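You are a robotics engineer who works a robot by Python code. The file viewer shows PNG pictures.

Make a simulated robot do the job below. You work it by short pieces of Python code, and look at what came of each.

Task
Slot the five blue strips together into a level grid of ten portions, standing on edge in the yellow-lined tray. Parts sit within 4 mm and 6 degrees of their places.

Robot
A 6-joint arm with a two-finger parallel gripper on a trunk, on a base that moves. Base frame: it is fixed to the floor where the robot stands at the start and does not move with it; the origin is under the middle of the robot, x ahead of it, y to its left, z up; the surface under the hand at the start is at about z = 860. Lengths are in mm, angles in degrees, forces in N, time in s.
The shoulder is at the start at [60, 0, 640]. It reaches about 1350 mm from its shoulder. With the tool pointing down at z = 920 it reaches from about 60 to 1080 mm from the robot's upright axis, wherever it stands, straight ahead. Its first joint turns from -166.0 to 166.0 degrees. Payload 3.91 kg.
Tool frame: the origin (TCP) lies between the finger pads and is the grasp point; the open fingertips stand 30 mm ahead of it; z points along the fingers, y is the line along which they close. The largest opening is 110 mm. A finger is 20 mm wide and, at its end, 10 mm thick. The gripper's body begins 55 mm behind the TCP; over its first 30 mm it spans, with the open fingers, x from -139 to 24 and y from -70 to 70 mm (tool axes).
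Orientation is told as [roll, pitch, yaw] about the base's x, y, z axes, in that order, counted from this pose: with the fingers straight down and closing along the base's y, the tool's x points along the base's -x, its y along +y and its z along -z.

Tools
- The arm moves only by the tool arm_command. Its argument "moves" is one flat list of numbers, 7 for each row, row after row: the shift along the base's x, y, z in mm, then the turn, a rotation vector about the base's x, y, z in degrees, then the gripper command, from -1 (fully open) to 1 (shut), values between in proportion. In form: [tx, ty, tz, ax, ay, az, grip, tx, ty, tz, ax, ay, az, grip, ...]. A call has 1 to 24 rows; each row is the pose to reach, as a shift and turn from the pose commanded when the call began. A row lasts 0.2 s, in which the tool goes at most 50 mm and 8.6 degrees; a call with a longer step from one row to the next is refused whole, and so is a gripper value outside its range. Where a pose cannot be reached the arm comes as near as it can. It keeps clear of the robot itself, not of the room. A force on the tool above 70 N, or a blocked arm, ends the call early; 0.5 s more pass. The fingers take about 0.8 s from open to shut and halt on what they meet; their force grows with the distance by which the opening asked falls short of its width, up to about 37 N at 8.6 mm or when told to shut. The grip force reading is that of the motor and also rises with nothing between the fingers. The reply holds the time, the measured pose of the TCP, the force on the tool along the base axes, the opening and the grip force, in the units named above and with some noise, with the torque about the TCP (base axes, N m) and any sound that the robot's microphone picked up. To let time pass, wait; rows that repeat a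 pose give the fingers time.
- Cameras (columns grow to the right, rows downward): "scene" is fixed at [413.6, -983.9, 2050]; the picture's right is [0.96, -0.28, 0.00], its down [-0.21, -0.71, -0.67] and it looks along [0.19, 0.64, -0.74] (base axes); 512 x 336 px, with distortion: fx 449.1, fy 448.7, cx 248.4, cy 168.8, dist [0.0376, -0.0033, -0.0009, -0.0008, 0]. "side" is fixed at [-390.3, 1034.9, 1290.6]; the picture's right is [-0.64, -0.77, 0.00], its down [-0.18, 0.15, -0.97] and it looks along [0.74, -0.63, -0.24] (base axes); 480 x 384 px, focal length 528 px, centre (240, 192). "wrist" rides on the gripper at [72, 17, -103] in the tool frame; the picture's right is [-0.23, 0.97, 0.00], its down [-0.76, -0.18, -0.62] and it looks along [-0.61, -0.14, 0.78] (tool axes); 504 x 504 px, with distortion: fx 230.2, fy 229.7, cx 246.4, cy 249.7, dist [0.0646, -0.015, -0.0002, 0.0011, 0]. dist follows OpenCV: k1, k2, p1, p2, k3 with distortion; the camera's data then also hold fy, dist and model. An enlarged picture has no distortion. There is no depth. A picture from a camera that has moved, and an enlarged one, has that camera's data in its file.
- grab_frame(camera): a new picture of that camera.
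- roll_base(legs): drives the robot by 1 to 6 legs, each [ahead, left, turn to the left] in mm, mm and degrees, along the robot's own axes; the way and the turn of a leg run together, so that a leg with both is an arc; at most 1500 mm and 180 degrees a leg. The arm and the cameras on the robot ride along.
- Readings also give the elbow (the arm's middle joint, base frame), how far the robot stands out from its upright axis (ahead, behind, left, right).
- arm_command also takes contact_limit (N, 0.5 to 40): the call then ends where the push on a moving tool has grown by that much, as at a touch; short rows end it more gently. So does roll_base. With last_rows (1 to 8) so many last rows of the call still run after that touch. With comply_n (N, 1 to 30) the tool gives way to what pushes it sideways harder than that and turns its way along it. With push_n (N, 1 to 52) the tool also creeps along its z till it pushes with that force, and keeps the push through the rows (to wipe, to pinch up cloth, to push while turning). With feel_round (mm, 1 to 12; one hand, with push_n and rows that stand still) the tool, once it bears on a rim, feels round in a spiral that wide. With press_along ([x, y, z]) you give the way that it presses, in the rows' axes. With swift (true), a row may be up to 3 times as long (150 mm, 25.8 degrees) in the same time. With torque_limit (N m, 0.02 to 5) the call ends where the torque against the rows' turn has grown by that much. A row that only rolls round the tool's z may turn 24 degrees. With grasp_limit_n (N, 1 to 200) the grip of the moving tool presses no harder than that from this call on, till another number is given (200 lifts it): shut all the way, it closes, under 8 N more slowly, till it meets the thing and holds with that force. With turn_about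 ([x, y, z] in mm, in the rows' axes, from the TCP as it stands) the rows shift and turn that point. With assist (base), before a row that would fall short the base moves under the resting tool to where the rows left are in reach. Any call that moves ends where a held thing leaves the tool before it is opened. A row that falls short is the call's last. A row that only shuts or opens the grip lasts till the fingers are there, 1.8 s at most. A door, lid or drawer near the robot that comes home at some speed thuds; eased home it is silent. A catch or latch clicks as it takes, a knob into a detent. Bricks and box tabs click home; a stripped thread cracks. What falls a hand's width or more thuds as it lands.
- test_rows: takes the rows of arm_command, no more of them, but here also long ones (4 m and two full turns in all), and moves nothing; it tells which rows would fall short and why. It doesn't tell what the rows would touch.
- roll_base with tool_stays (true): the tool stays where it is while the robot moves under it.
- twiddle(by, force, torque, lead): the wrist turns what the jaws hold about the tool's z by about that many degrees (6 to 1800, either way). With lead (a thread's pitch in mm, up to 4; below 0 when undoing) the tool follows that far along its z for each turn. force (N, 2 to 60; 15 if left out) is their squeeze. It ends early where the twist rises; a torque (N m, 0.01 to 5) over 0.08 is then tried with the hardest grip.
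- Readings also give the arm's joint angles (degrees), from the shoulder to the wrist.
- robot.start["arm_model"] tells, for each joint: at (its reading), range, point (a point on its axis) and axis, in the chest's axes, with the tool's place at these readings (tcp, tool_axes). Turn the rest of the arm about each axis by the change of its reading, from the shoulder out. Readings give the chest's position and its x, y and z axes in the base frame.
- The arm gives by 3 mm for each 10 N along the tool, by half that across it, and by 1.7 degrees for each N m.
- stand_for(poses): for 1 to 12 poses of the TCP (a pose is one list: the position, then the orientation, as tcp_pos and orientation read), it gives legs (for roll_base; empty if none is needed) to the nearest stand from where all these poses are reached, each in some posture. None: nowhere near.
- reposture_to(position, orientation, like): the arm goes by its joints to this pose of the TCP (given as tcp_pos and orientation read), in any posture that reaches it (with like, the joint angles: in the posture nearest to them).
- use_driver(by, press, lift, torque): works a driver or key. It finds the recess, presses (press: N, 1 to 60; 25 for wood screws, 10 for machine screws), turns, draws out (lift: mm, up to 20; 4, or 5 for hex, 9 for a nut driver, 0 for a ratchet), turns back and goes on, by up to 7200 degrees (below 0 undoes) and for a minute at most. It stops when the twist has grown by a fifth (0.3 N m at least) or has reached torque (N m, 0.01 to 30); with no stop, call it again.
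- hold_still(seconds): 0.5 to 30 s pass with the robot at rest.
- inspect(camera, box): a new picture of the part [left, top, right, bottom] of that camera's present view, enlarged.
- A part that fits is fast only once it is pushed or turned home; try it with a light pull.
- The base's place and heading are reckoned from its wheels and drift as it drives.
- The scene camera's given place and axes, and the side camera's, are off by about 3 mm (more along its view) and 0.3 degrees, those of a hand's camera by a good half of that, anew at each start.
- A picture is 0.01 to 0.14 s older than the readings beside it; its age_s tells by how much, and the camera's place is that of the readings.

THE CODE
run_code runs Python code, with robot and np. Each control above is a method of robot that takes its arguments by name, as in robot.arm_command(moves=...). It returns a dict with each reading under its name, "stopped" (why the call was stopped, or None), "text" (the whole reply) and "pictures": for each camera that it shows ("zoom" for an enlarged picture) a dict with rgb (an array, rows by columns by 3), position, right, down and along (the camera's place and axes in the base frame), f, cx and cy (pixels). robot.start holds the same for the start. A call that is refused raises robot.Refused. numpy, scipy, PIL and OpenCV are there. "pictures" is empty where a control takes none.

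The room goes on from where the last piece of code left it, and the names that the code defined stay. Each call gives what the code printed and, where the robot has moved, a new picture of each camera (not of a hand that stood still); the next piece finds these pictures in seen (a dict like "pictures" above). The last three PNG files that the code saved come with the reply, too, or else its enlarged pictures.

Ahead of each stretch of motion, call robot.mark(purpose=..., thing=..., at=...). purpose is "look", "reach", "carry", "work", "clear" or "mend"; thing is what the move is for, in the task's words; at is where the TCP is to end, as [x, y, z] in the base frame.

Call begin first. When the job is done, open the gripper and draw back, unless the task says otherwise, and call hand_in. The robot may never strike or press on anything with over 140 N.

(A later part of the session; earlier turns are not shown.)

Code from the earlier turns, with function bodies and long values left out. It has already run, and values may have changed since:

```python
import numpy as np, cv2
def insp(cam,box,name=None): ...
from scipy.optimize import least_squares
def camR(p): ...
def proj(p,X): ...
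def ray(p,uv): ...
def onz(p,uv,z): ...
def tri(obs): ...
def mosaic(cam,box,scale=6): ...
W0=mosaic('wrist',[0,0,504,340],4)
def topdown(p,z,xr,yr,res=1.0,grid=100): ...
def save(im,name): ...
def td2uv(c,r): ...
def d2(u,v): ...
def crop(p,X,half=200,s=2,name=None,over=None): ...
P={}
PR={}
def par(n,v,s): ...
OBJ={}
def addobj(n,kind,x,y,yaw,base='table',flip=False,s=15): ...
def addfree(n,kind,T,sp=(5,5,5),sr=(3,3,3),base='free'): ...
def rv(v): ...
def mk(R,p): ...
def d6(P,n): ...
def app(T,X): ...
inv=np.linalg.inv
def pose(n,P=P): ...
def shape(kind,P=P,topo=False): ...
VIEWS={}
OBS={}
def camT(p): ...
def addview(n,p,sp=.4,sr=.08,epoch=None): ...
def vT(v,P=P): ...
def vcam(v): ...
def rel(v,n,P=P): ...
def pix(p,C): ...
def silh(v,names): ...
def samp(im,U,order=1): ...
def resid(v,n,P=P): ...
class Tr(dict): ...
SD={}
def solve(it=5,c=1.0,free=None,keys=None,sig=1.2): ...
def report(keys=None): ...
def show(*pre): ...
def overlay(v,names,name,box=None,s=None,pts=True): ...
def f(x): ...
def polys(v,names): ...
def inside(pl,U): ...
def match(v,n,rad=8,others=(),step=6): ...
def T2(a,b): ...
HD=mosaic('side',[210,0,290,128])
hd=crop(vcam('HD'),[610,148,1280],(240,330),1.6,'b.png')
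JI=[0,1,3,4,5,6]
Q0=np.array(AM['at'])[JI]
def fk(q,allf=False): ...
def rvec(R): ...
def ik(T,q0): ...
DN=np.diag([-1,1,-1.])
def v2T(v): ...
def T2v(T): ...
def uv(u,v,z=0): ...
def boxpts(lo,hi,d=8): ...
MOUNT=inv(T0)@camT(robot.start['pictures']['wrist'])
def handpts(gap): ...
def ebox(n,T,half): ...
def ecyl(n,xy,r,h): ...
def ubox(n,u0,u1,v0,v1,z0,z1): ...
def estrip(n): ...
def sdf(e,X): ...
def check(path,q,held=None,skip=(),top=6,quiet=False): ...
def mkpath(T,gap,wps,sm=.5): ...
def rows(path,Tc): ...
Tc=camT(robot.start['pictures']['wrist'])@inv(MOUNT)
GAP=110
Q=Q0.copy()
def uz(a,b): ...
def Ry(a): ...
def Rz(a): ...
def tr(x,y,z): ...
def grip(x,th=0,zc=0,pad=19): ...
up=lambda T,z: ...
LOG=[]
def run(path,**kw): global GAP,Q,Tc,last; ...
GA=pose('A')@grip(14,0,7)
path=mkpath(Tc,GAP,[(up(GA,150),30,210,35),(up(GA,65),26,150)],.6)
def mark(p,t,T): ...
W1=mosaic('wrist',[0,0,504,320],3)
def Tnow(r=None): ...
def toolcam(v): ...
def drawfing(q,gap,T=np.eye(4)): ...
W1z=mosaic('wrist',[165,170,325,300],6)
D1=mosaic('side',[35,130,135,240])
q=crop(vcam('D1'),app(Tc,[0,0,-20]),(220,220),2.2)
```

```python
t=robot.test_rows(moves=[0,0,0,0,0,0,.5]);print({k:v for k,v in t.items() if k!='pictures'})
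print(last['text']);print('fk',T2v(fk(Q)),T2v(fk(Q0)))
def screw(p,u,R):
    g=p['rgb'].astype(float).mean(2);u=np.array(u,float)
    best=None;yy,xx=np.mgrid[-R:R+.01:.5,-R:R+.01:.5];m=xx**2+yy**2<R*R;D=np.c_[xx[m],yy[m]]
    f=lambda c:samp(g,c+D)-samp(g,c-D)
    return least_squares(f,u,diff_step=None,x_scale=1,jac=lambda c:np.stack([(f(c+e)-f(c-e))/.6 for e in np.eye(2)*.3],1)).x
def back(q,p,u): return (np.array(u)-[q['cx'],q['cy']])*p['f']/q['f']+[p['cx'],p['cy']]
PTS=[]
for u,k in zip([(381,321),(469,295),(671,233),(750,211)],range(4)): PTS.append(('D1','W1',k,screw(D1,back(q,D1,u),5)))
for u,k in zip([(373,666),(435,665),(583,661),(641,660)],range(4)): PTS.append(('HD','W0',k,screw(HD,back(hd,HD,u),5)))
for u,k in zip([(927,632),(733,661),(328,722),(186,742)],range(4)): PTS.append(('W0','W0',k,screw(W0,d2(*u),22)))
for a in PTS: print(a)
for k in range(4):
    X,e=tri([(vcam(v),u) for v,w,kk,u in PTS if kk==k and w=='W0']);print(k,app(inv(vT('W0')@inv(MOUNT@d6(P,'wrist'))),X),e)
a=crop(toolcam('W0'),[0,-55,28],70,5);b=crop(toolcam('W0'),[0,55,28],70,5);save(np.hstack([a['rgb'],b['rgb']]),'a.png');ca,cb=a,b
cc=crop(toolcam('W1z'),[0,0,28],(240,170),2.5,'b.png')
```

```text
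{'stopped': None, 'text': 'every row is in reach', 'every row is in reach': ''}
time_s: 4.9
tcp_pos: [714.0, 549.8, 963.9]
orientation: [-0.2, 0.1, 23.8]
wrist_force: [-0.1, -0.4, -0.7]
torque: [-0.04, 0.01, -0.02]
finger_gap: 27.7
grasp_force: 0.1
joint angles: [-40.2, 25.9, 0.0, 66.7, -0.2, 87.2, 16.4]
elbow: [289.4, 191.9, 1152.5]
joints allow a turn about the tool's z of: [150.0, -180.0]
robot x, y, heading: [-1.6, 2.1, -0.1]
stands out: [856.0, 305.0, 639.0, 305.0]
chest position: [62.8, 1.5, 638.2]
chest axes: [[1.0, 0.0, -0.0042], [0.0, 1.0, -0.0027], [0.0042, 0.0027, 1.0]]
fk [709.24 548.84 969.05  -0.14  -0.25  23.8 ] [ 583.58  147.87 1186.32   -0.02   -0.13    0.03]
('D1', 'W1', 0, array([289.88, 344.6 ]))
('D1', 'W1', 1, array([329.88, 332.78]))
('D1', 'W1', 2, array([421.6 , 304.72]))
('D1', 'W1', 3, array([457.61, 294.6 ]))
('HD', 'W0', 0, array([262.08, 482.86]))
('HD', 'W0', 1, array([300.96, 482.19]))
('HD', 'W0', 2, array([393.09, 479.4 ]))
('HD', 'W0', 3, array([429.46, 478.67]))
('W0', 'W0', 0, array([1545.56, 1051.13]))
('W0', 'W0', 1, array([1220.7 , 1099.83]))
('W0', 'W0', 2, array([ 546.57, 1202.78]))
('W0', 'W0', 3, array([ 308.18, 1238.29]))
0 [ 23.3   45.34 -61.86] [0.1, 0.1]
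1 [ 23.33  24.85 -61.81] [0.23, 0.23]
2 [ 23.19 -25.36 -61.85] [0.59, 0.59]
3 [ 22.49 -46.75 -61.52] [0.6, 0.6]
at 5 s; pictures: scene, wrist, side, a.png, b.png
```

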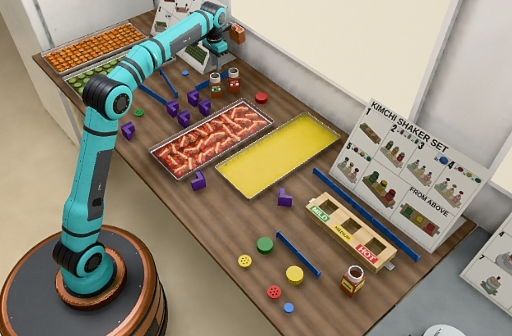

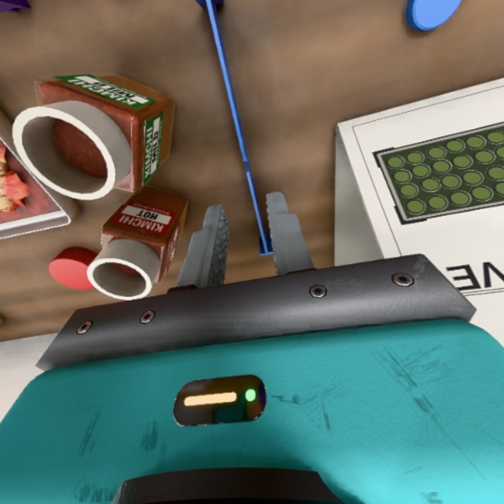

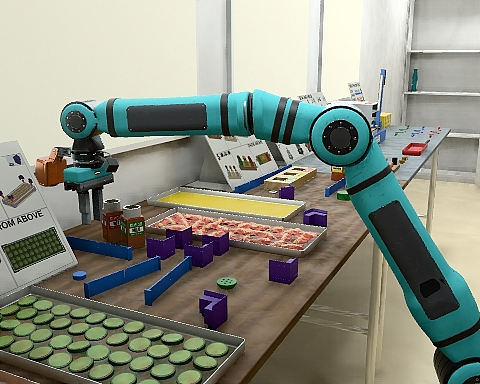

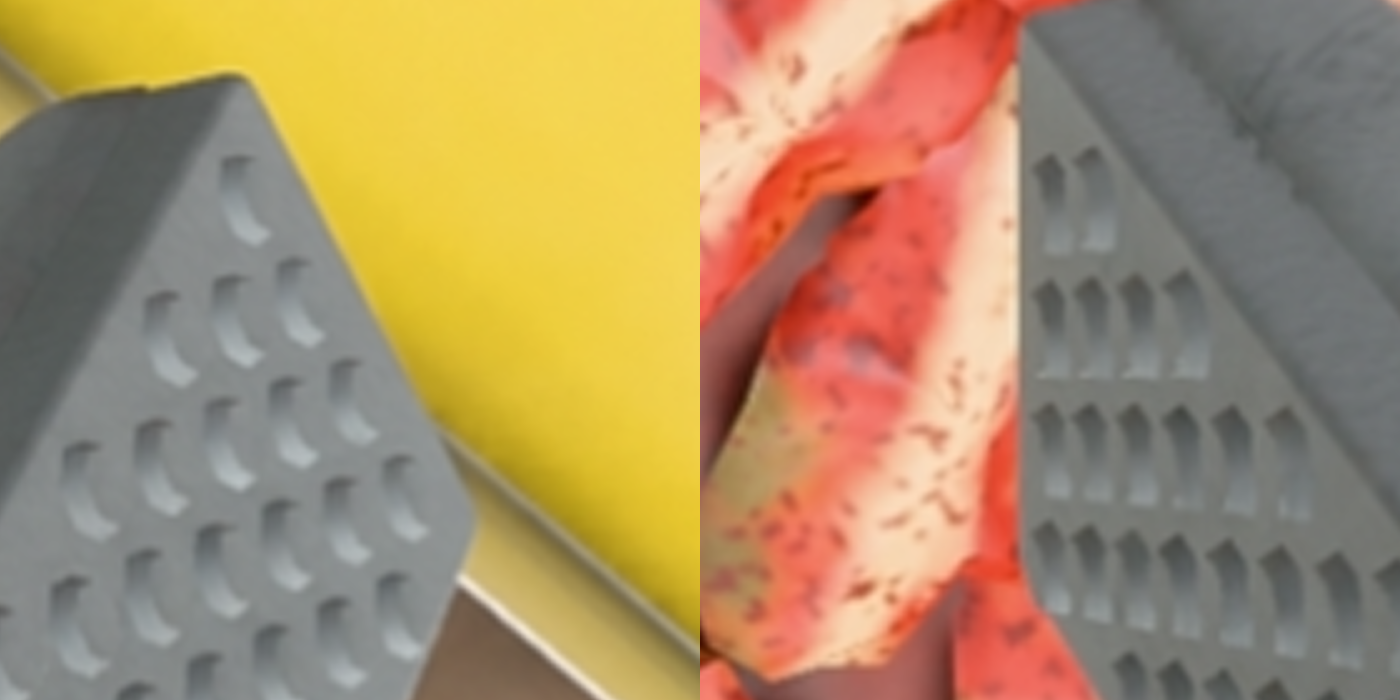

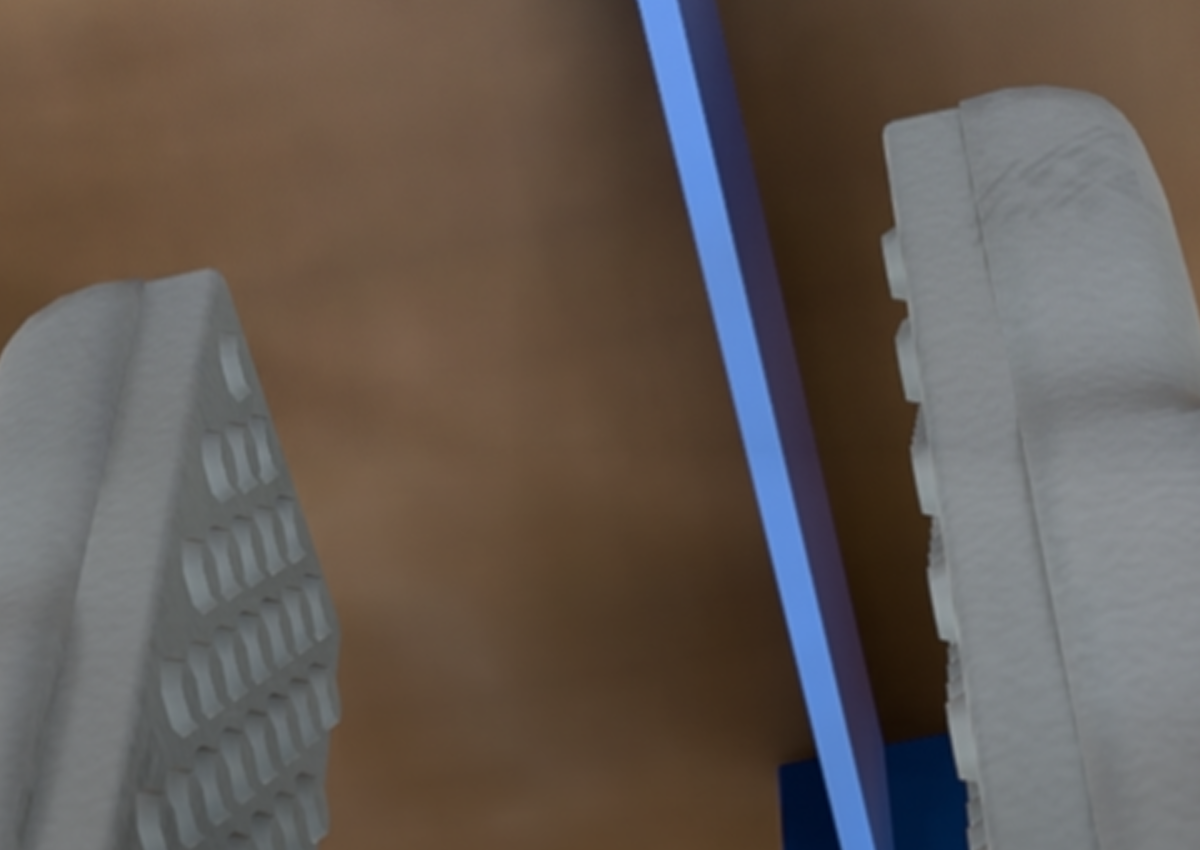

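```python
EXTRA={}
def toolT(w,P=P): return vT(w,P)@inv(MOUNT@d6(P,'wrist'))
for n,v,s in [('sx',23.3,1),('sz',-62,2),('sya',46,2),('syb',25,2),('fx',9.8,.25),('fz',29.8,.25),('fe',.3,.5)]: par('h.'+n,v,s)
def feat(k,P):
    if isinstance(k,int): return [P['h.sx'],[1,1,-1,-1][k]*P['h.sya' if k in(0,3) else 'h.syb'],P['h.sz']]
    sx,sy,gap=k;return [sx*P['h.fx'],sy*(gap/2+P['h.fe']),P['h.fz']]
def addpts(name,v,w,ks,us,sig):
    us=np.array(us)
    def f(P):
        T=inv(MOUNT@d6(P,'wrist')) if VIEWS[v]['cam']=='wrist' else inv(vT(v,P))@toolT(w,P)
        return (pix(VIEWS[v],app(T,[feat(k,P) for k in ks]))-us).ravel()/sig
    EXTRA[name]=f
for v,w,sg in [('D1','W1',.4),('HD','W0',.4),('W0','W0',2.5)]: addpts('scr'+v,v,w,range(4),[u for a,b,k,u in PTS if a==v],sg)
addpts('fW0','W0','W0',[(1,-1,110),(-1,-1,110),(1,1,110),(-1,1,110)],[back(ca,W0,(241,74)),back(ca,W0,(478,520)),back(cb,W0,(321,18)),back(cb,W0,(324,580))],1)
addpts('fW1','W1z','W1',[(1,-1,27.7),(-1,-1,27.7),(1,1,27.7)],[back(cc,W1z,u) for u in[(219,269),(342,635),(884,126)]],1.5)
def solve(it=5,c=1.0,free=None,keys=None,sig=1.2):
    names=[k for k in P if free is None or free(k)];ix={k:i for i,k in enumerate(names)}
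    G=[((lambda P,v=v,n=n:resid(v,n,P)),c,sig) for v,n in (keys or OBS) if (v,n) in OBS]+[(f,3,1) for f in EXTRA.values()]
    for _ in range(it):
        A=np.diag([1/PR[k][1]**2 for k in names]);b=np.array([(PR[k][0]-P[k])/PR[k][1]**2 for k in names])
        for f,cc_,sg in G:
            T=Tr(P);T.used=set();r=f(T);u=[k for k in T.used if k in ix]
            if not u: continue
            J=np.zeros((len(r),len(u)))
            for a,k in enumerate(u):
                P[k]+=1e-3;J[:,a]=(f(P)-r)/1e-3;P[k]-=1e-3
            w=1/(1+(r/cc_)**2)/sg**2;ii=[ix[k] for k in u]
            A[np.ix_(ii,ii)]+=J.T@(J*w[:,None]);b[ii]-=J.T@(w*r)
        d=np.linalg.solve(A,b)
        for k in names:P[k]+=d[ix[k]]
    SD.update(zip(names,np.sqrt(np.diag(inv(A)))))
for w in('W0','W1'):
    for i in range(3): PR[f'{w}.p{i}']=(0,1.2);PR[f'{w}.r{i}']=(0,.12)
solve(5,.7)
for k,f in EXTRA.items(): print(k,f(P))
show('dims');show('h');show('scene');show('side');show('wrist');show('W0');show('W1');show(*'ABCELT')
print(T2v(toolT('W0')),T2v(toolT('W1')))
print('A in tool',T2v(mk(DN,[0,0,0])@inv(toolT('W1'))@pose('A')@mk(DN,[0,0,0])))
```

```text
scrD1 [ 0.48 -0.09 -0.14 -0.34  0.17  0.99 -0.41 -0.52]
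scrHD [-0.62  0.4   0.04 -0.52 -0.07  0.35  0.29 -0.24]
scrW0 [-0.06  0.53  0.08  0.37 -0.22 -0.61 -0.13 -0.63]
fW0 [-0.15 -0.21  0.14  1.22  0.5   0.2   0.06 -0.69]
fW1 [ 0.31 -0.2  -0.02 -0.2  -0.75  0.1 ]
zt=860.37±1.14, Ls=181.24±0.42, Ll=446.37±1.01, H=29.96±0.15, t=2.09±0.10, Wf=13.72±0.17, tf=1.78±0.14, sw=3.32±0.27, cw=9.06±0.68, ch=4.69±0.62, sd=15.00±2.00, pitch=89.93±0.25, TL=453.44±1.00, TW=188.77±0.44, TH=19.38±0.14, zf=1.50±1.00
h.sx=23.28±0.30, h.sz=-63.64±0.47, h.sya=45.97±0.15, h.syb=25.24±0.11, h.fx=9.71±0.07, h.fz=29.87±0.25, h.fe=0.71±0.12
scene.p0=-1.24±2.25, scene.r0=-0.36±0.05, scene.p1=-2.69±1.83, scene.r1=-0.25±0.06, scene.p2=-5.26±3.51, scene.r2=-0.14±0.06, scene.b=0.10±0.11
side.p0=2.33±1.94, side.r0=-0.15±0.02, side.p1=-0.22±1.06, side.r1=-0.14±0.08, side.p2=-2.17±2.66, side.r2=-0.12±0.02, side.b=0.05±0.16
wrist.p0=-0.07±0.18, wrist.r0=-0.01±0.09, wrist.p1=0.01±0.29, wrist.r1=-0.06±0.07, wrist.p2=-3.70±0.46, wrist.r2=0.07±0.06, wrist.b=-0.10±0.15
W0.p0=0.56±0.90, W0.r0=-0.00±0.08, W0.p1=-0.25±0.86, W0.r1=-0.00±0.07, W0.p2=-0.09±0.86, W0.r2=0.04±0.07
W1.p0=-0.81±0.95, W1.r0=-0.02±0.09, W1.p1=0.29±0.85, W1.r1=-0.08±0.08, W1.p2=0.61±0.91, W1.r2=-0.04±0.08
A.x=697.98±1.00, A.y=546.82±0.98, A.a=24.02±0.10, B.x=509.99±0.96, B.y=579.07±1.01, B.a=-78.70±0.10, C.x=439.32±0.96, C.y=517.68±0.98, C.a=-58.60±0.09, E.x=747.23±1.32, E.y=-348.16±1.71, E.a=-67.78±0.09, L.x=1001.01±1.53, L.y=-256.69±1.65, L.a=-68.55±0.08, T.x=830.84±1.12, T.y=67.76±1.08, T.a=24.25±0.08
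[ 585.89  147.1  1185.92    0.02   -0.01   -0.03] [712.28 550.43 964.93  -0.22   0.03  23.87]
A in tool [-14.49   2.83 -89.58   0.22  -0.03   0.15]
at 5 s; pictures: none, as the robot has not moved
```

```python
zt=860.
for n in 'ABCEL': estrip(n)
ubox('table',341,1060,-2500,890,zt-30,zt)
def run(path,**kw):
    global Tc,GAP,Q,last
    for i in range(0,len(path),24):
        ch=path[i:i+24];r=robot.arm_command(moves=rows(ch,Tc),**kw);last=r
        Tc,GAP=ch[-1];Q=np.array(r['joint angles'])[JI];Tn=Tnow();LOG.append((Tc,Tn,r))
        print('cmd',T2v(Tc),'| cam',T2v(Tn),'| read',r['tcp_pos'],r['orientation'])
        print('   F',r['wrist_force'],'M',r['torque'],'gap',r['finger_gap'],'grip',r['grasp_force'],'t',r['time_s'],'stopped',r['stopped'],{k:v for k,v in r.items() if k not in robot.start and 'joints allow' not in k})
        if r['stopped']:
            Tc=v2T(np.r_[r['tcp_pos'],r['orientation']]);print(r['text']);break
    return r
def corr(T,w):
    """command for the true pose T, given the view w taken at the present command"""
    A=toolT(w);return mk(Tc[:3,:3]@A[:3,:3].T@T[:3,:3],T[:3,3]+Tc[:3,3]-A[:3,3])
GA=corr(pose('A')@grip(14,0,7),'W1')
path=mkpath(Tc,GAP,[(up(GA,35),20,90),(GA,16,70)],.3)+[(GA,0)]
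check(path,Q,skip=['sA'])
mark('reach','first short blue strip',GA)
r=run(path)
W2=mosaic('wrist',[120,0,340,300],4);addview('W2',W2,1.2,.12)
overlay('W2',['A'],'a.png',box=[0,0,W2['rgb'].shape[1],W2['rgb'].shape[0]])
```

```text
rows 7 ikerr 0.0 qmin [-40.  26.  67.   0.  81.  16.] qmax [-40.  27.  73.   0.  87.  16.] dq [0. 0. 2. 0. 2. 0.]
   fing-table 10.5@5, body-hot 13.6@4, body-Lb 13.8@5, body-mild 13.9@5, body-mildb 19.4@5, body-hotb 19.4@6
cmd [712.29 552.37 900.57   0.22  -0.03  24.16] | cam [710.32 550.92 921.08   0.59  -0.11  24.48] | read [713.5, 553.2, 919.8] [0.3, -0.2, 24.4]
   F [0.7, 0.9, 44.9] M [-0.08, 0.14, 0.05] gap 0.2 grip 28.5 t 6.9 stopped None {}
at 7 s; pictures: scene, wrist, side, a.png
```

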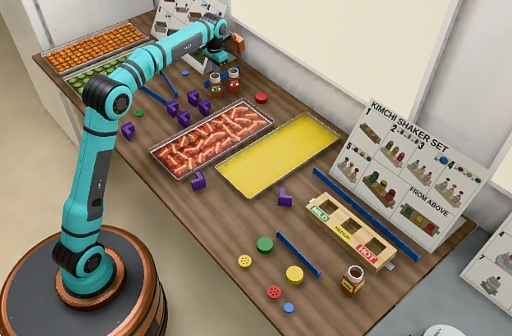

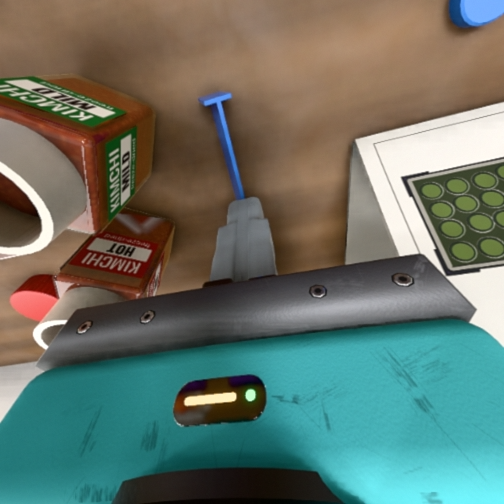

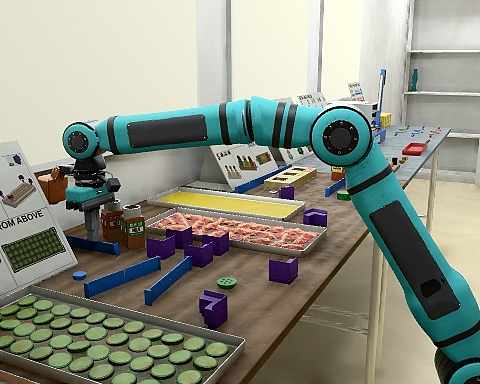

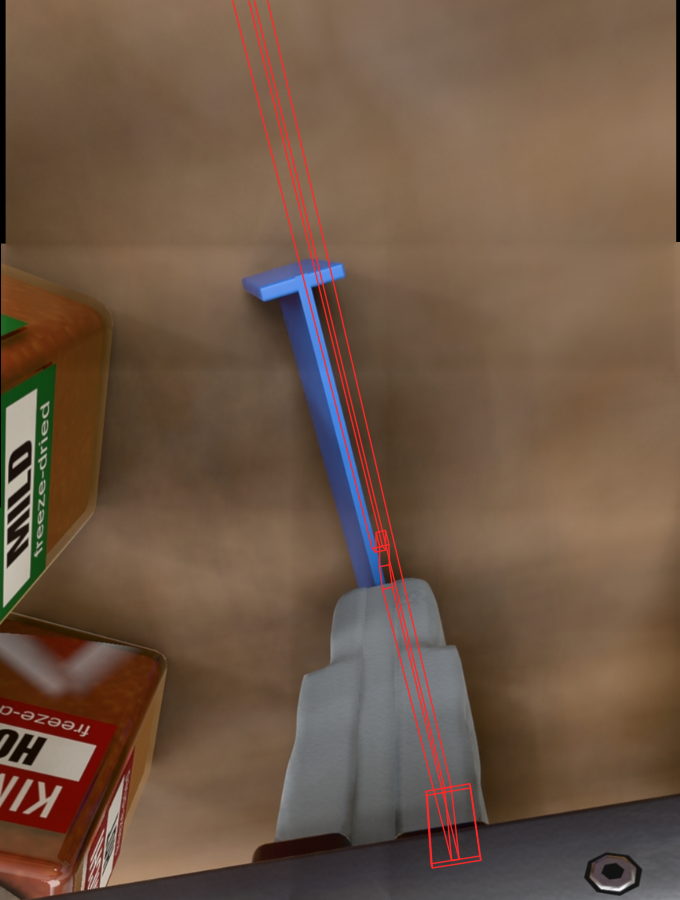

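```python
D2=mosaic('side',[40,190,140,280]);addview('D2',D2)
overlay('D2',['A'],'a.png',box=[0,0,D2['rgb'].shape[1],D2['rgb'].shape[0]])
S2=mosaic('scene',[170,45,255,100]);addview('S2',S2)
overlay('S2',['A'],'b.png',box=[0,0,S2['rgb'].shape[1],S2['rgb'].shape[0]])
print(last['text'])
print(np.array(rows(path,LOG[0][0])).reshape(-1,7))
```

```text
time_s: 6.9
tcp_pos: [713.5, 553.2, 919.8]
orientation: [0.3, -0.2, 24.4]
wrist_force: [0.7, 0.9, 44.9]
torque: [-0.08, 0.14, 0.05]
finger_gap: 0.2
grasp_force: 28.5
joint angles: [-40.2, 26.3, 0.0, 71.1, 0.3, 82.3, 15.6]
elbow: [290.7, 194.6, 1153.0]
joints allow a turn about the tool's z of: [150.0, -180.0]
robot x, y, heading: [-1.6, 2.1, -0.1]
stands out: [856.0, 305.0, 640.0, 305.0]
chest position: [61.0, 0.8, 639.8]
chest axes: [[1.0, 0.0003, -0.0013], [-0.0003, 1.0, -0.0006], [0.0013, 0.0006, 1.0]]
[[ -0.27   0.37  -5.09   0.04   0.01   0.03   0.55]
 [ -1.04   1.44 -20.     0.14   0.04   0.1    0.6 ]
 [ -1.49   2.06 -35.14   0.21   0.06   0.15   0.65]
 [ -1.51   2.09 -47.83   0.21   0.06   0.15   0.68]
 [ -1.51   2.09 -59.15   0.21   0.06   0.15   0.7 ]
 [ -1.51   2.09 -63.58   0.21   0.06   0.15   0.71]
 [ -1.51   2.09 -63.58   0.21   0.06   0.15   1.  ]]
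at 7 s; pictures: a.png, b.png
```

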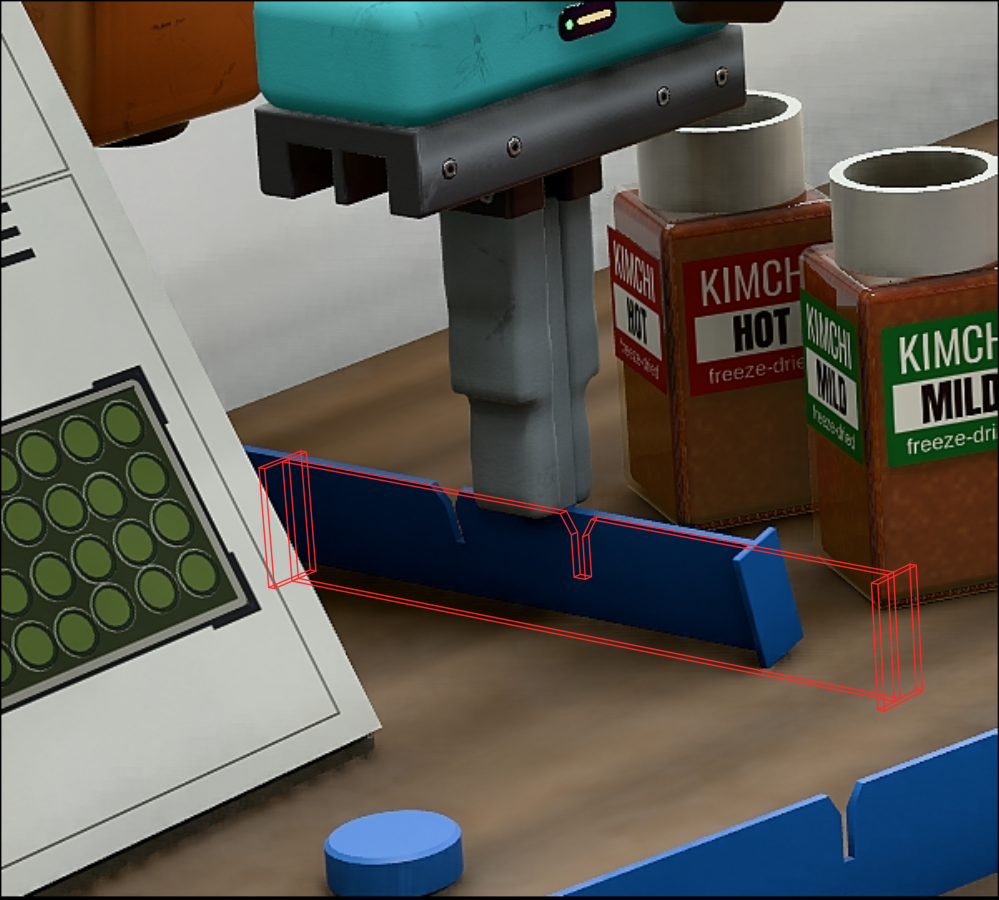

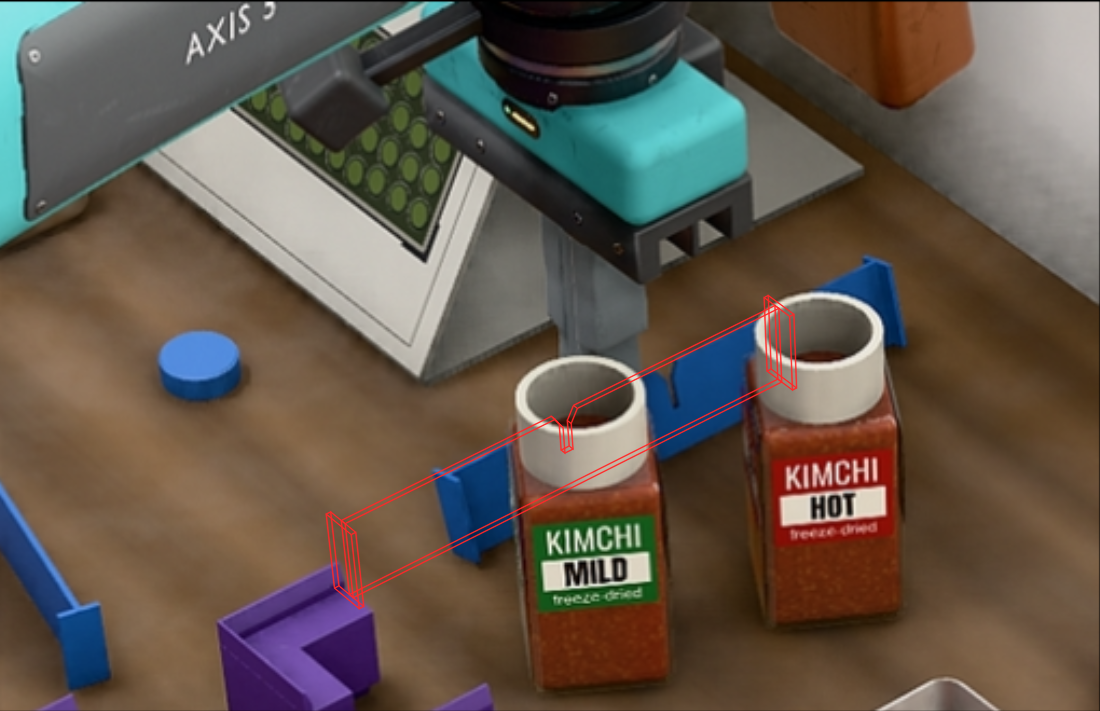

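```python
addfree('A2','s',pose('A')@tr(38,-4,1.5)@mk(rv([-20,0,0]),[0,0,0]),(8,8,4),(8,3,5))
def fit(keys,free,sched=((14,6),(8,3),(5,1),(3,.8)),others=()):
    fr=lambda k:k.split('.')[0] in free
    for rad,c in sched:
        for v,n in keys: match(v,n,rad,others=[m for w,m in keys if w==v]+list(others))
        solve(3,c,fr,keys)
    report(keys)
fit([('D2','A2'),('S2','A2')],['A2'])
print(T2v(pose('A2')@mk(DN,[0,0,0])),T2v(inv(pose('A'))@pose('A2')@mk(DN,[0,0,0])))
print('lowest',app(pose('A2'),shape('s'))[:,2].min())
overlay('D2',['A2'],'a.png');overlay('W2',['A2'],'b.png')
```

```text
('D2', 'A2') 97 med 0.09 in 0.97
('S2', 'A2') 56 med 0.13 in 0.98
[737.4  558.14 876.27 -14.88  -0.02  24.03] [ 40.61  -5.71   0.92 -14.88  -0.02   0.01]
lowest 860.0009876255448
at 7 s; pictures: a.png, b.png
```

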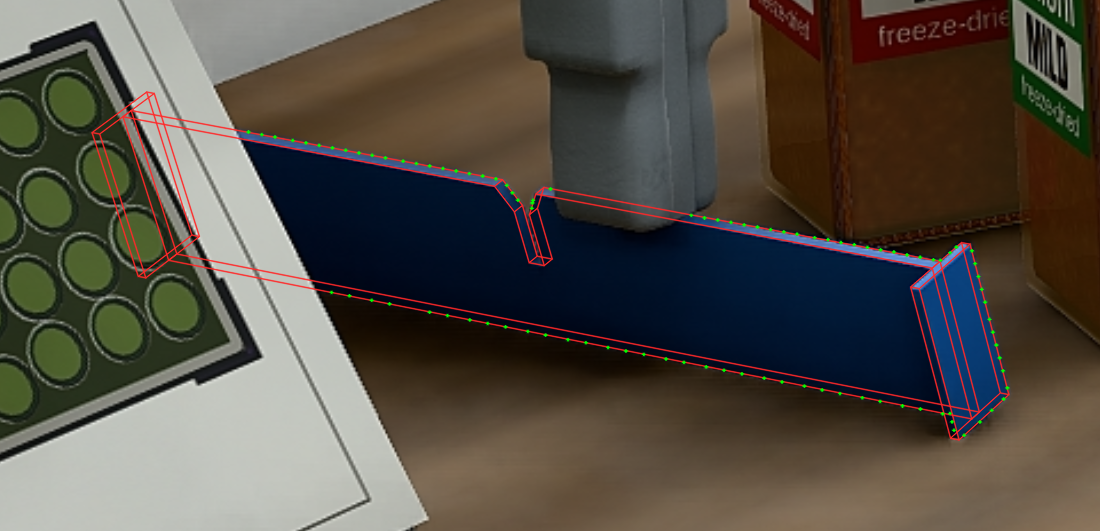

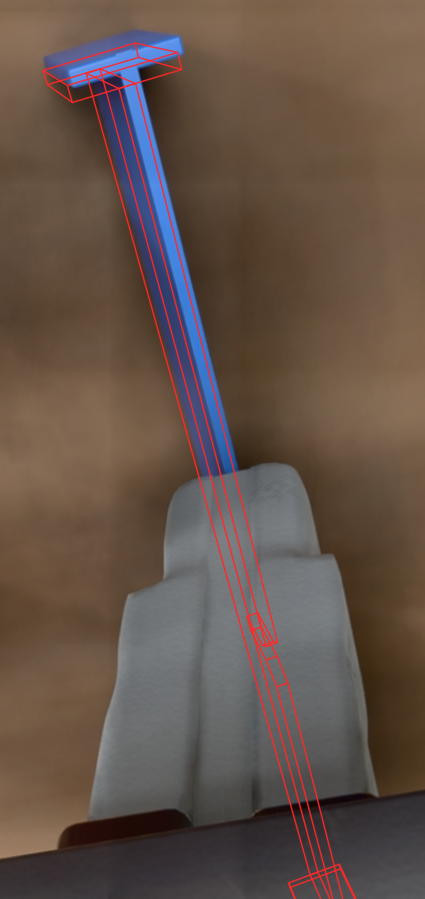

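```python
T=up(Tc,27)
mark('mend','first short blue strip',T)
r=run(mkpath(Tc,0,[(T,0,30)],.3))
D3=mosaic('side',[50,215,130,279]);addview('D3',D3)
S3=mosaic('scene',[170,45,255,100]);addview('S3',S3)
overlay('D3',['A2'],'a.png',box=[0,0,D3['rgb'].shape[1],D3['rgb'].shape[0]])
```

```text
cmd [712.29 552.37 927.57   0.22  -0.03  24.16] | cam [709.93 551.1  927.74   0.46   0.02  24.32] | read [712.9, 554.4, 926.9] [0.4, 0.1, 24.4]
   F [0.0, 0.1, -0.7] M [-0.01, 0.03, -0.02] gap 0.2 grip 28.6 t 8.4 stopped None {}
at 8 s; pictures: scene, wrist, side, a.png
```

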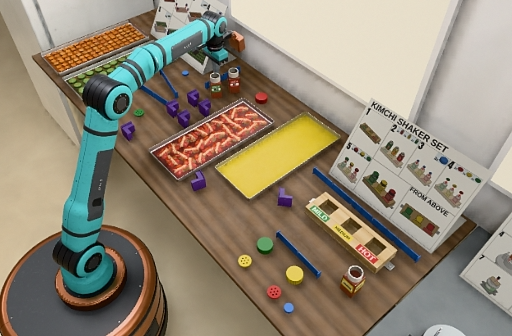

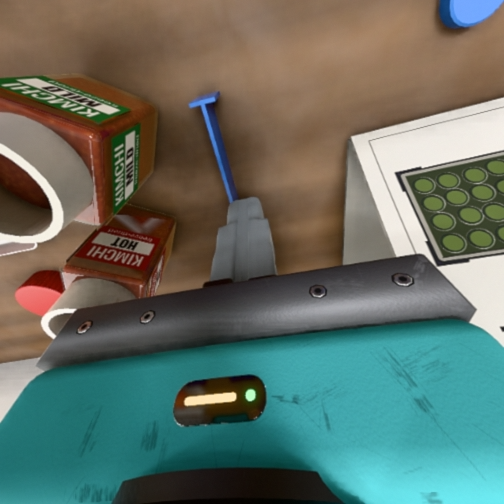

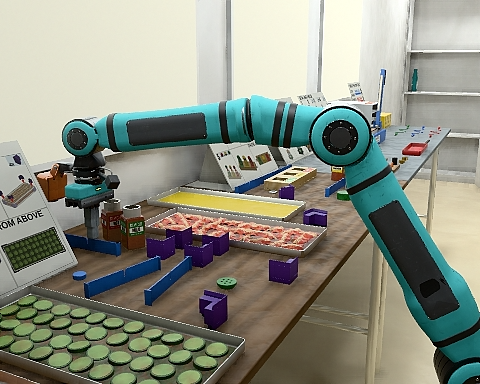

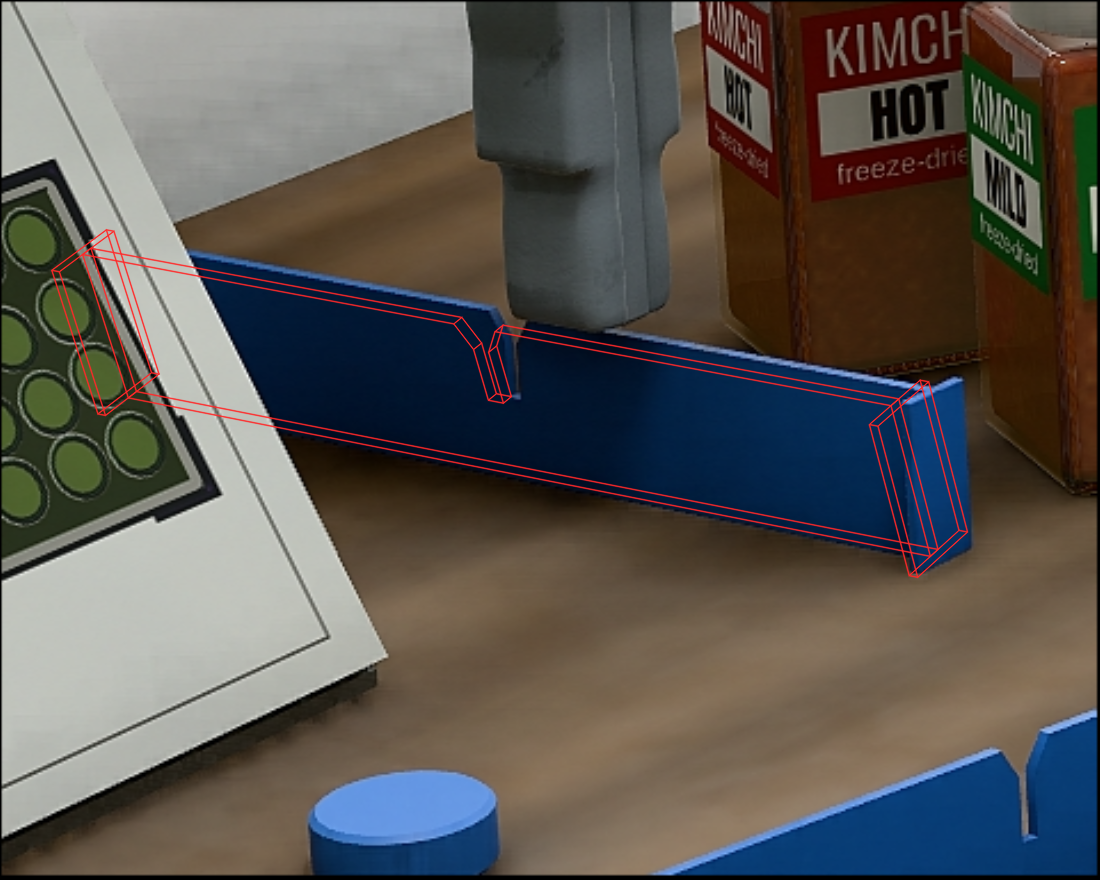

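```python
W3=mosaic('wrist',[150,60,320,300],5);addview('W3',W3,2,.15)
addobj('A3','s',739,554.5,24)
fit([('D3','A3'),('S3','A3')],['A3']);show('A3')
fit([('D3','A3'),('S3','A3'),('W3','A3')],['A3','W3'],((22,10),(14,6),(8,3),(5,1),(3,.8)));show('A3');show('W3')
print(T2v(toolT('W3')))
DT=mk(DN,[0,0,0])
def intool(T): return T2v(DT@T@DT)
print('A in tool',intool(inv(toolT('W3'))@pose('A3')))
overlay('W3',['A3'],'a.png');save(drawfing(toolcam('W3'),0),'b.png')
```

```text
('D3', 'A3') 106 med 0.16 in 0.99
('S3', 'A3') 54 med 0.09 in 1.00
A3.x=739.50±0.13, A3.y=553.83±0.10, A3.a=24.05±0.11
('D3', 'A3') 106 med 0.16 in 0.99
('S3', 'A3') 54 med 0.08 in 1.00
('W3', 'A3') 96 med 0.08 in 1.00
A3.x=739.49±0.13, A3.y=553.81±0.10, A3.a=24.01±0.09
W3.p0=-0.27±0.36, W3.r0=-0.17±0.09, W3.p1=0.33±0.38, W3.r1=0.05±0.09, W3.p2=2.34±0.75, W3.r2=-0.03±0.10
[711.95 551.35 926.34   0.45  -0.15  24.37]
A in tool [ 25.96  -9.52 -50.98  -0.45   0.15  -0.36]
at 8 s; pictures: a.png, b.png
```

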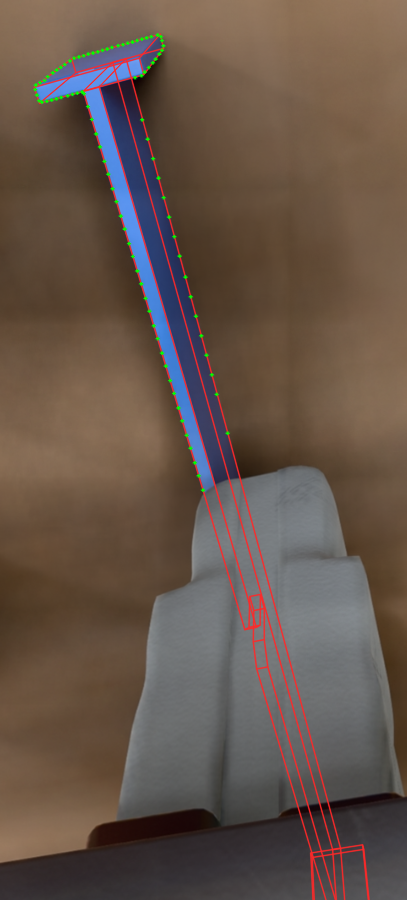

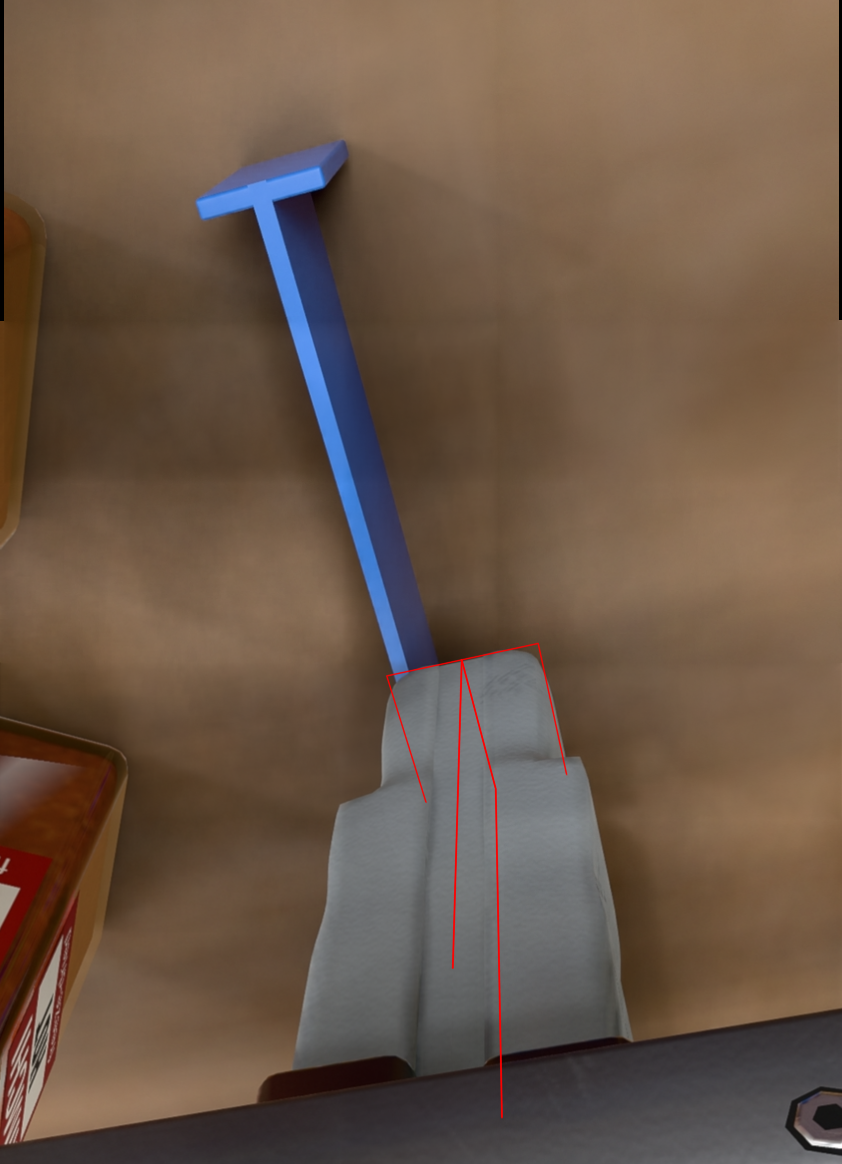

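```python
sf,df=vcam('SF'),vcam('DF')
for n,a,b in [('hot',(689,203),(336,604)),('mild',(635,218),(395,621)),('med',(1056,806),(1018,463))]:
    X,e=T2(a,b);print(n,X,e);ecyl(n,X[:2],21,101);ecyl(n+'b',X[:2],32,78)
# half width of the body, from the wrist picture's bar corners
tc=toolcam('W1');s=W1['rgb'].shape[1]/1100
for u in [(930,548),(160,673)]:
    d=ray(tc,np.array(u)*s);print('bar corner',tc['position']+d*(23-tc['position'][0])/d[0])
GA=corr(pose('A3')@grip(-24,0,9),'W3')
T1=GA.copy();T1[2,3]=Tc[2,3]
p1=[(T,24) for T,g in mkpath(Tc,0,[(T1,24,22),(GA,24,24)],.3)]
check(p1,Q,skip=['sA'])
```

```text
hot [766.78 473.33 960.98] [0.79, 0.79]
mild [689.42 461.66 960.89] [0.69, 0.69]
med [ 854.81 -490.21  960.77] [0.3, 0.3]
bar corner [ 23.    54.57 -55.53]
bar corner [ 23.   -54.13 -55.63]
rows 9 ikerr 0.0 qmin [-40.  26.  70.  -0.  81.  16.] qmax [-40.  27.  72.   0.  83.  16.] dq [0. 0. 0. 0. 0. 0.]
   body-hot 1.6@8, fing-table 14.5@8, body-mild 14.9@7, body-Lb 21.8@8, body-hotb 21.8@8, body-mildb 22.2@8
at 8 s; pictures: none, as the robot has not moved
```

```python
_hp=handpts
def handpts(gap):
    d=_hp(gap);d['body']=np.vstack([boxpts([-24,-57,-104],[24,57,-55]),boxpts([-42,-42,-165],[42,42,-104])]);return d
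mark('mend','first short blue strip',GA)
r=run(p1,contact_limit=5)
W4=mosaic('wrist',[150,0,320,290],4);addview('W4',W4,2,.15)
fit([('W4','A3')],['W4'],((22,10),(14,6),(8,3),(5,1),(3,.8)))
print(T2v(toolT('W4')));print('A in tool',intool(inv(toolT('W4'))@pose('A3')))
insp('side',[50,200,140,275],'a.png');
```

```text
cmd [717.91 545.07 904.58  -0.23   0.12  23.8 ] | cam [715.8  544.49 905.58  -0.25   0.31  23.82] | read [717.3, 546.6, 904.9] [-0.4, 0.2, 23.9]
   F [-0.2, 0.0, -0.5] M [0.01, 0.01, 0.0] gap 23.9 grip 0.0 t 10.7 stopped None {}
('W4', 'A3') 124 med 0.10 in 1.00
[716.29 545.21 905.16  -0.35   0.04  23.91]
A in tool [ 24.71  -1.36 -29.8    0.35  -0.04   0.1 ]
at 11 s; pictures: scene, wrist, side, a.png
```

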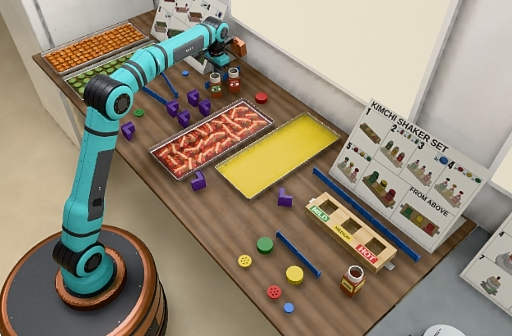

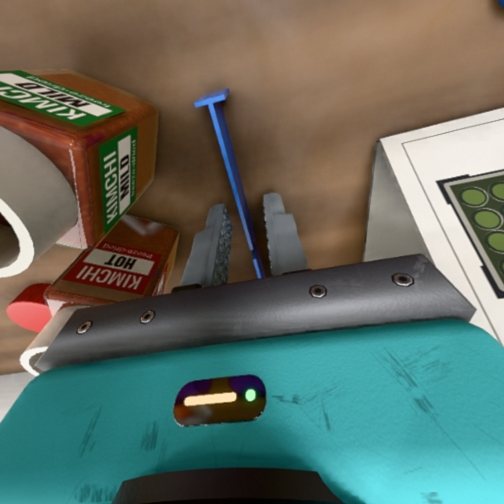

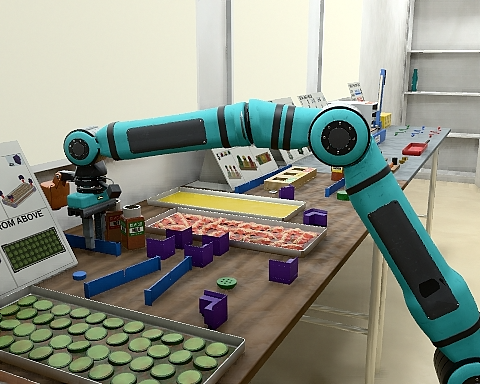

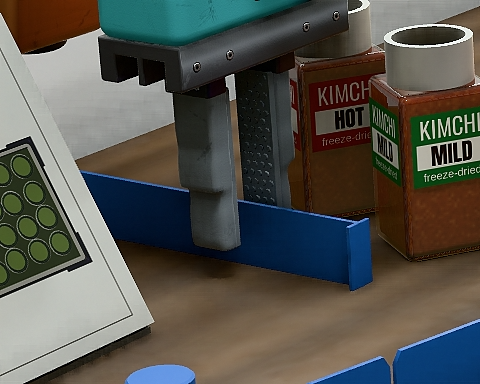

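```python
mark('reach','first short blue strip',Tc)
r=run([(Tc,0.6)],grasp_limit_n=12)
W5=mosaic('wrist',[150,0,320,290],4);addview('W5',W5,2,.15)
overlay('W5',['A3'],'b.png',box=[0,0,W5['rgb'].shape[1],W5['rgb'].shape[0]])
insp('side',[50,200,140,275],'a.png');
```

```text
cmd [717.91 545.07 904.58  -0.23   0.12  23.8 ] | cam [715.87 544.93 906.73  -0.07   0.23  23.96] | read [716.8, 545.3, 905.2] [-0.2, 0.3, 23.9]
   F [0.3, 0.0, 2.0] M [0.02, -0.07, 0.0] gap 0.8 grip 36.9 t 12.5 stopped None {'mean force': [0.17, 0.15, 0.38]}
at 13 s; pictures: scene, wrist, side, b.png, a.png
```

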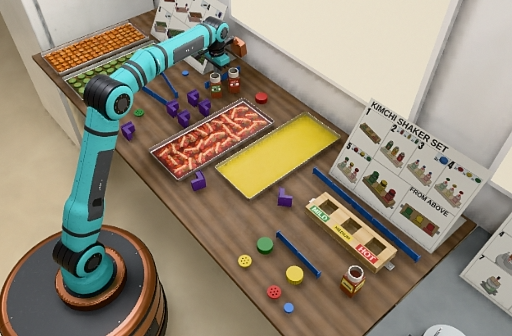

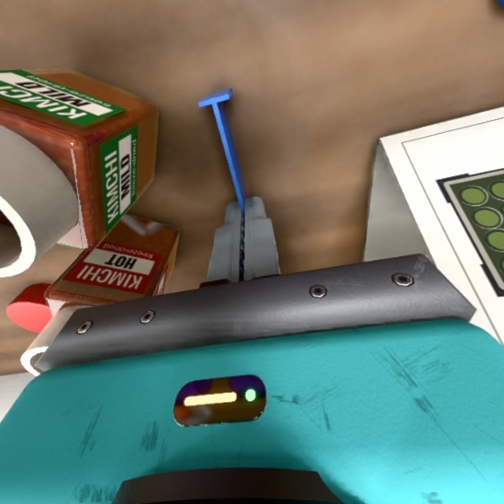

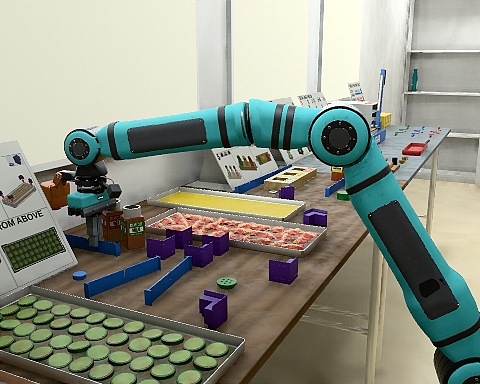

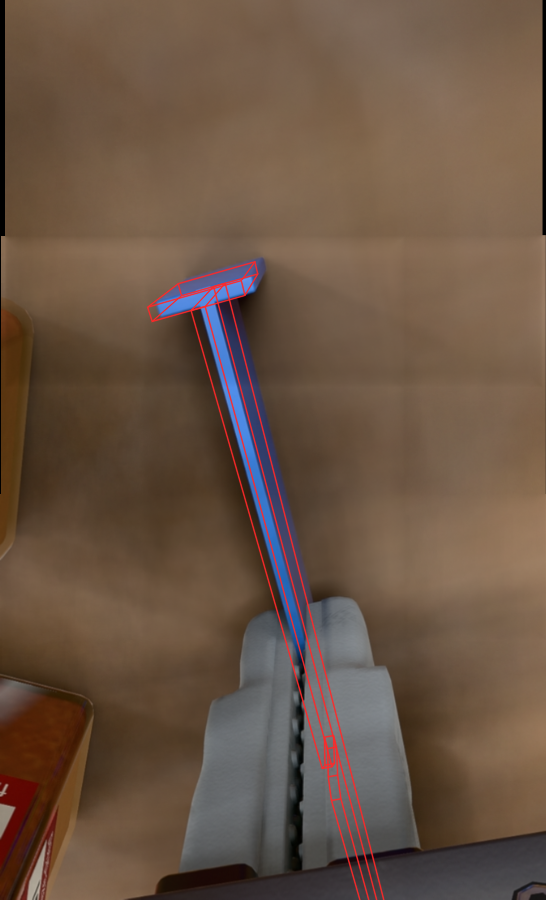

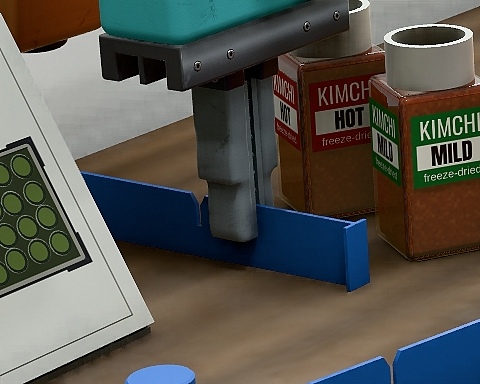

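```python
def held(name,obj,w):
    v=intool(inv(toolT(w))@pose(obj));Tt=inv(toolT(w))@pose(obj)
    # the pads square the web: no sideways offset, web normal along the tool's y
    y=Tt[:3,1];t=np.array([0,np.sign(y[1]),0]);Tt[:3,:3]=rv(np.degrees(np.cross(y,t)))@Tt[:3,:3];Tt[1,3]=0
    addfree(name,OBJ[obj]['kind'],Tt,(.7,.3,.7),(.3,.3,.3),'tool')
held('Ah','A3','W4')
fit([('W5','Ah')],['Ah']);show('Ah');print(intool(pose('Ah')))
def place(s,flip=False,tray='T'):
    return pose(tray)@tr(s,0,P['zf']+15)@Rz(-90)@(Ry(180) if flip else np.eye(4))
PA=place(135)@inv(pose('Ah'));print(T2v(PA))
H=up(PA,28)
v1=T2v(up(Tc,135));v2=T2v(up(PA,95))
mid=v2T(v1*.55+v2*.45+[0,0,25,0,0,0])
path=mkpath(Tc,GAP,[(up(Tc,135),GAP,150),(mid,GAP,220,38),(up(PA,95),GAP,220,38),(H,GAP,120)],.6)
check(path,Q,('s',pose('Ah')),skip=['sA',('held','table')],top=8)
print(robot.test_rows(moves=rows(path[:24],Tc))['text'])
```

```text
('W5', 'Ah') 90 med 0.08 in 1.00
Ah.p0=0.22±0.04, Ah.r0=-0.04±0.11, Ah.p1=-0.02±0.11, Ah.r1=0.16±0.09, Ah.p2=0.04±0.56, Ah.r2=-0.10±0.07
[ 24.94  -0.02 -29.76  -0.04   0.12  -0.1 ]
[943.62 145.99 906.57   0.04  -0.12 -65.65]
rows 23 ikerr 0.0 qmin [-40.  26.  55.  -0.  82.  16.] qmax [-9. 31. 72. -0. 96. 75.] dq [3. 1. 3. 0. 3. 5.]
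   body-hot 8.4@0, orange-wall 9.2@9, held-t2 12.2@22, held-t1 13.5@22, body-mild 16.1@0, fing-table 19.3@0, held-mildb 25.8@0, body-hotb 26.5@0
every row is in reach
at 13 s; pictures: scene, wrist, side
```

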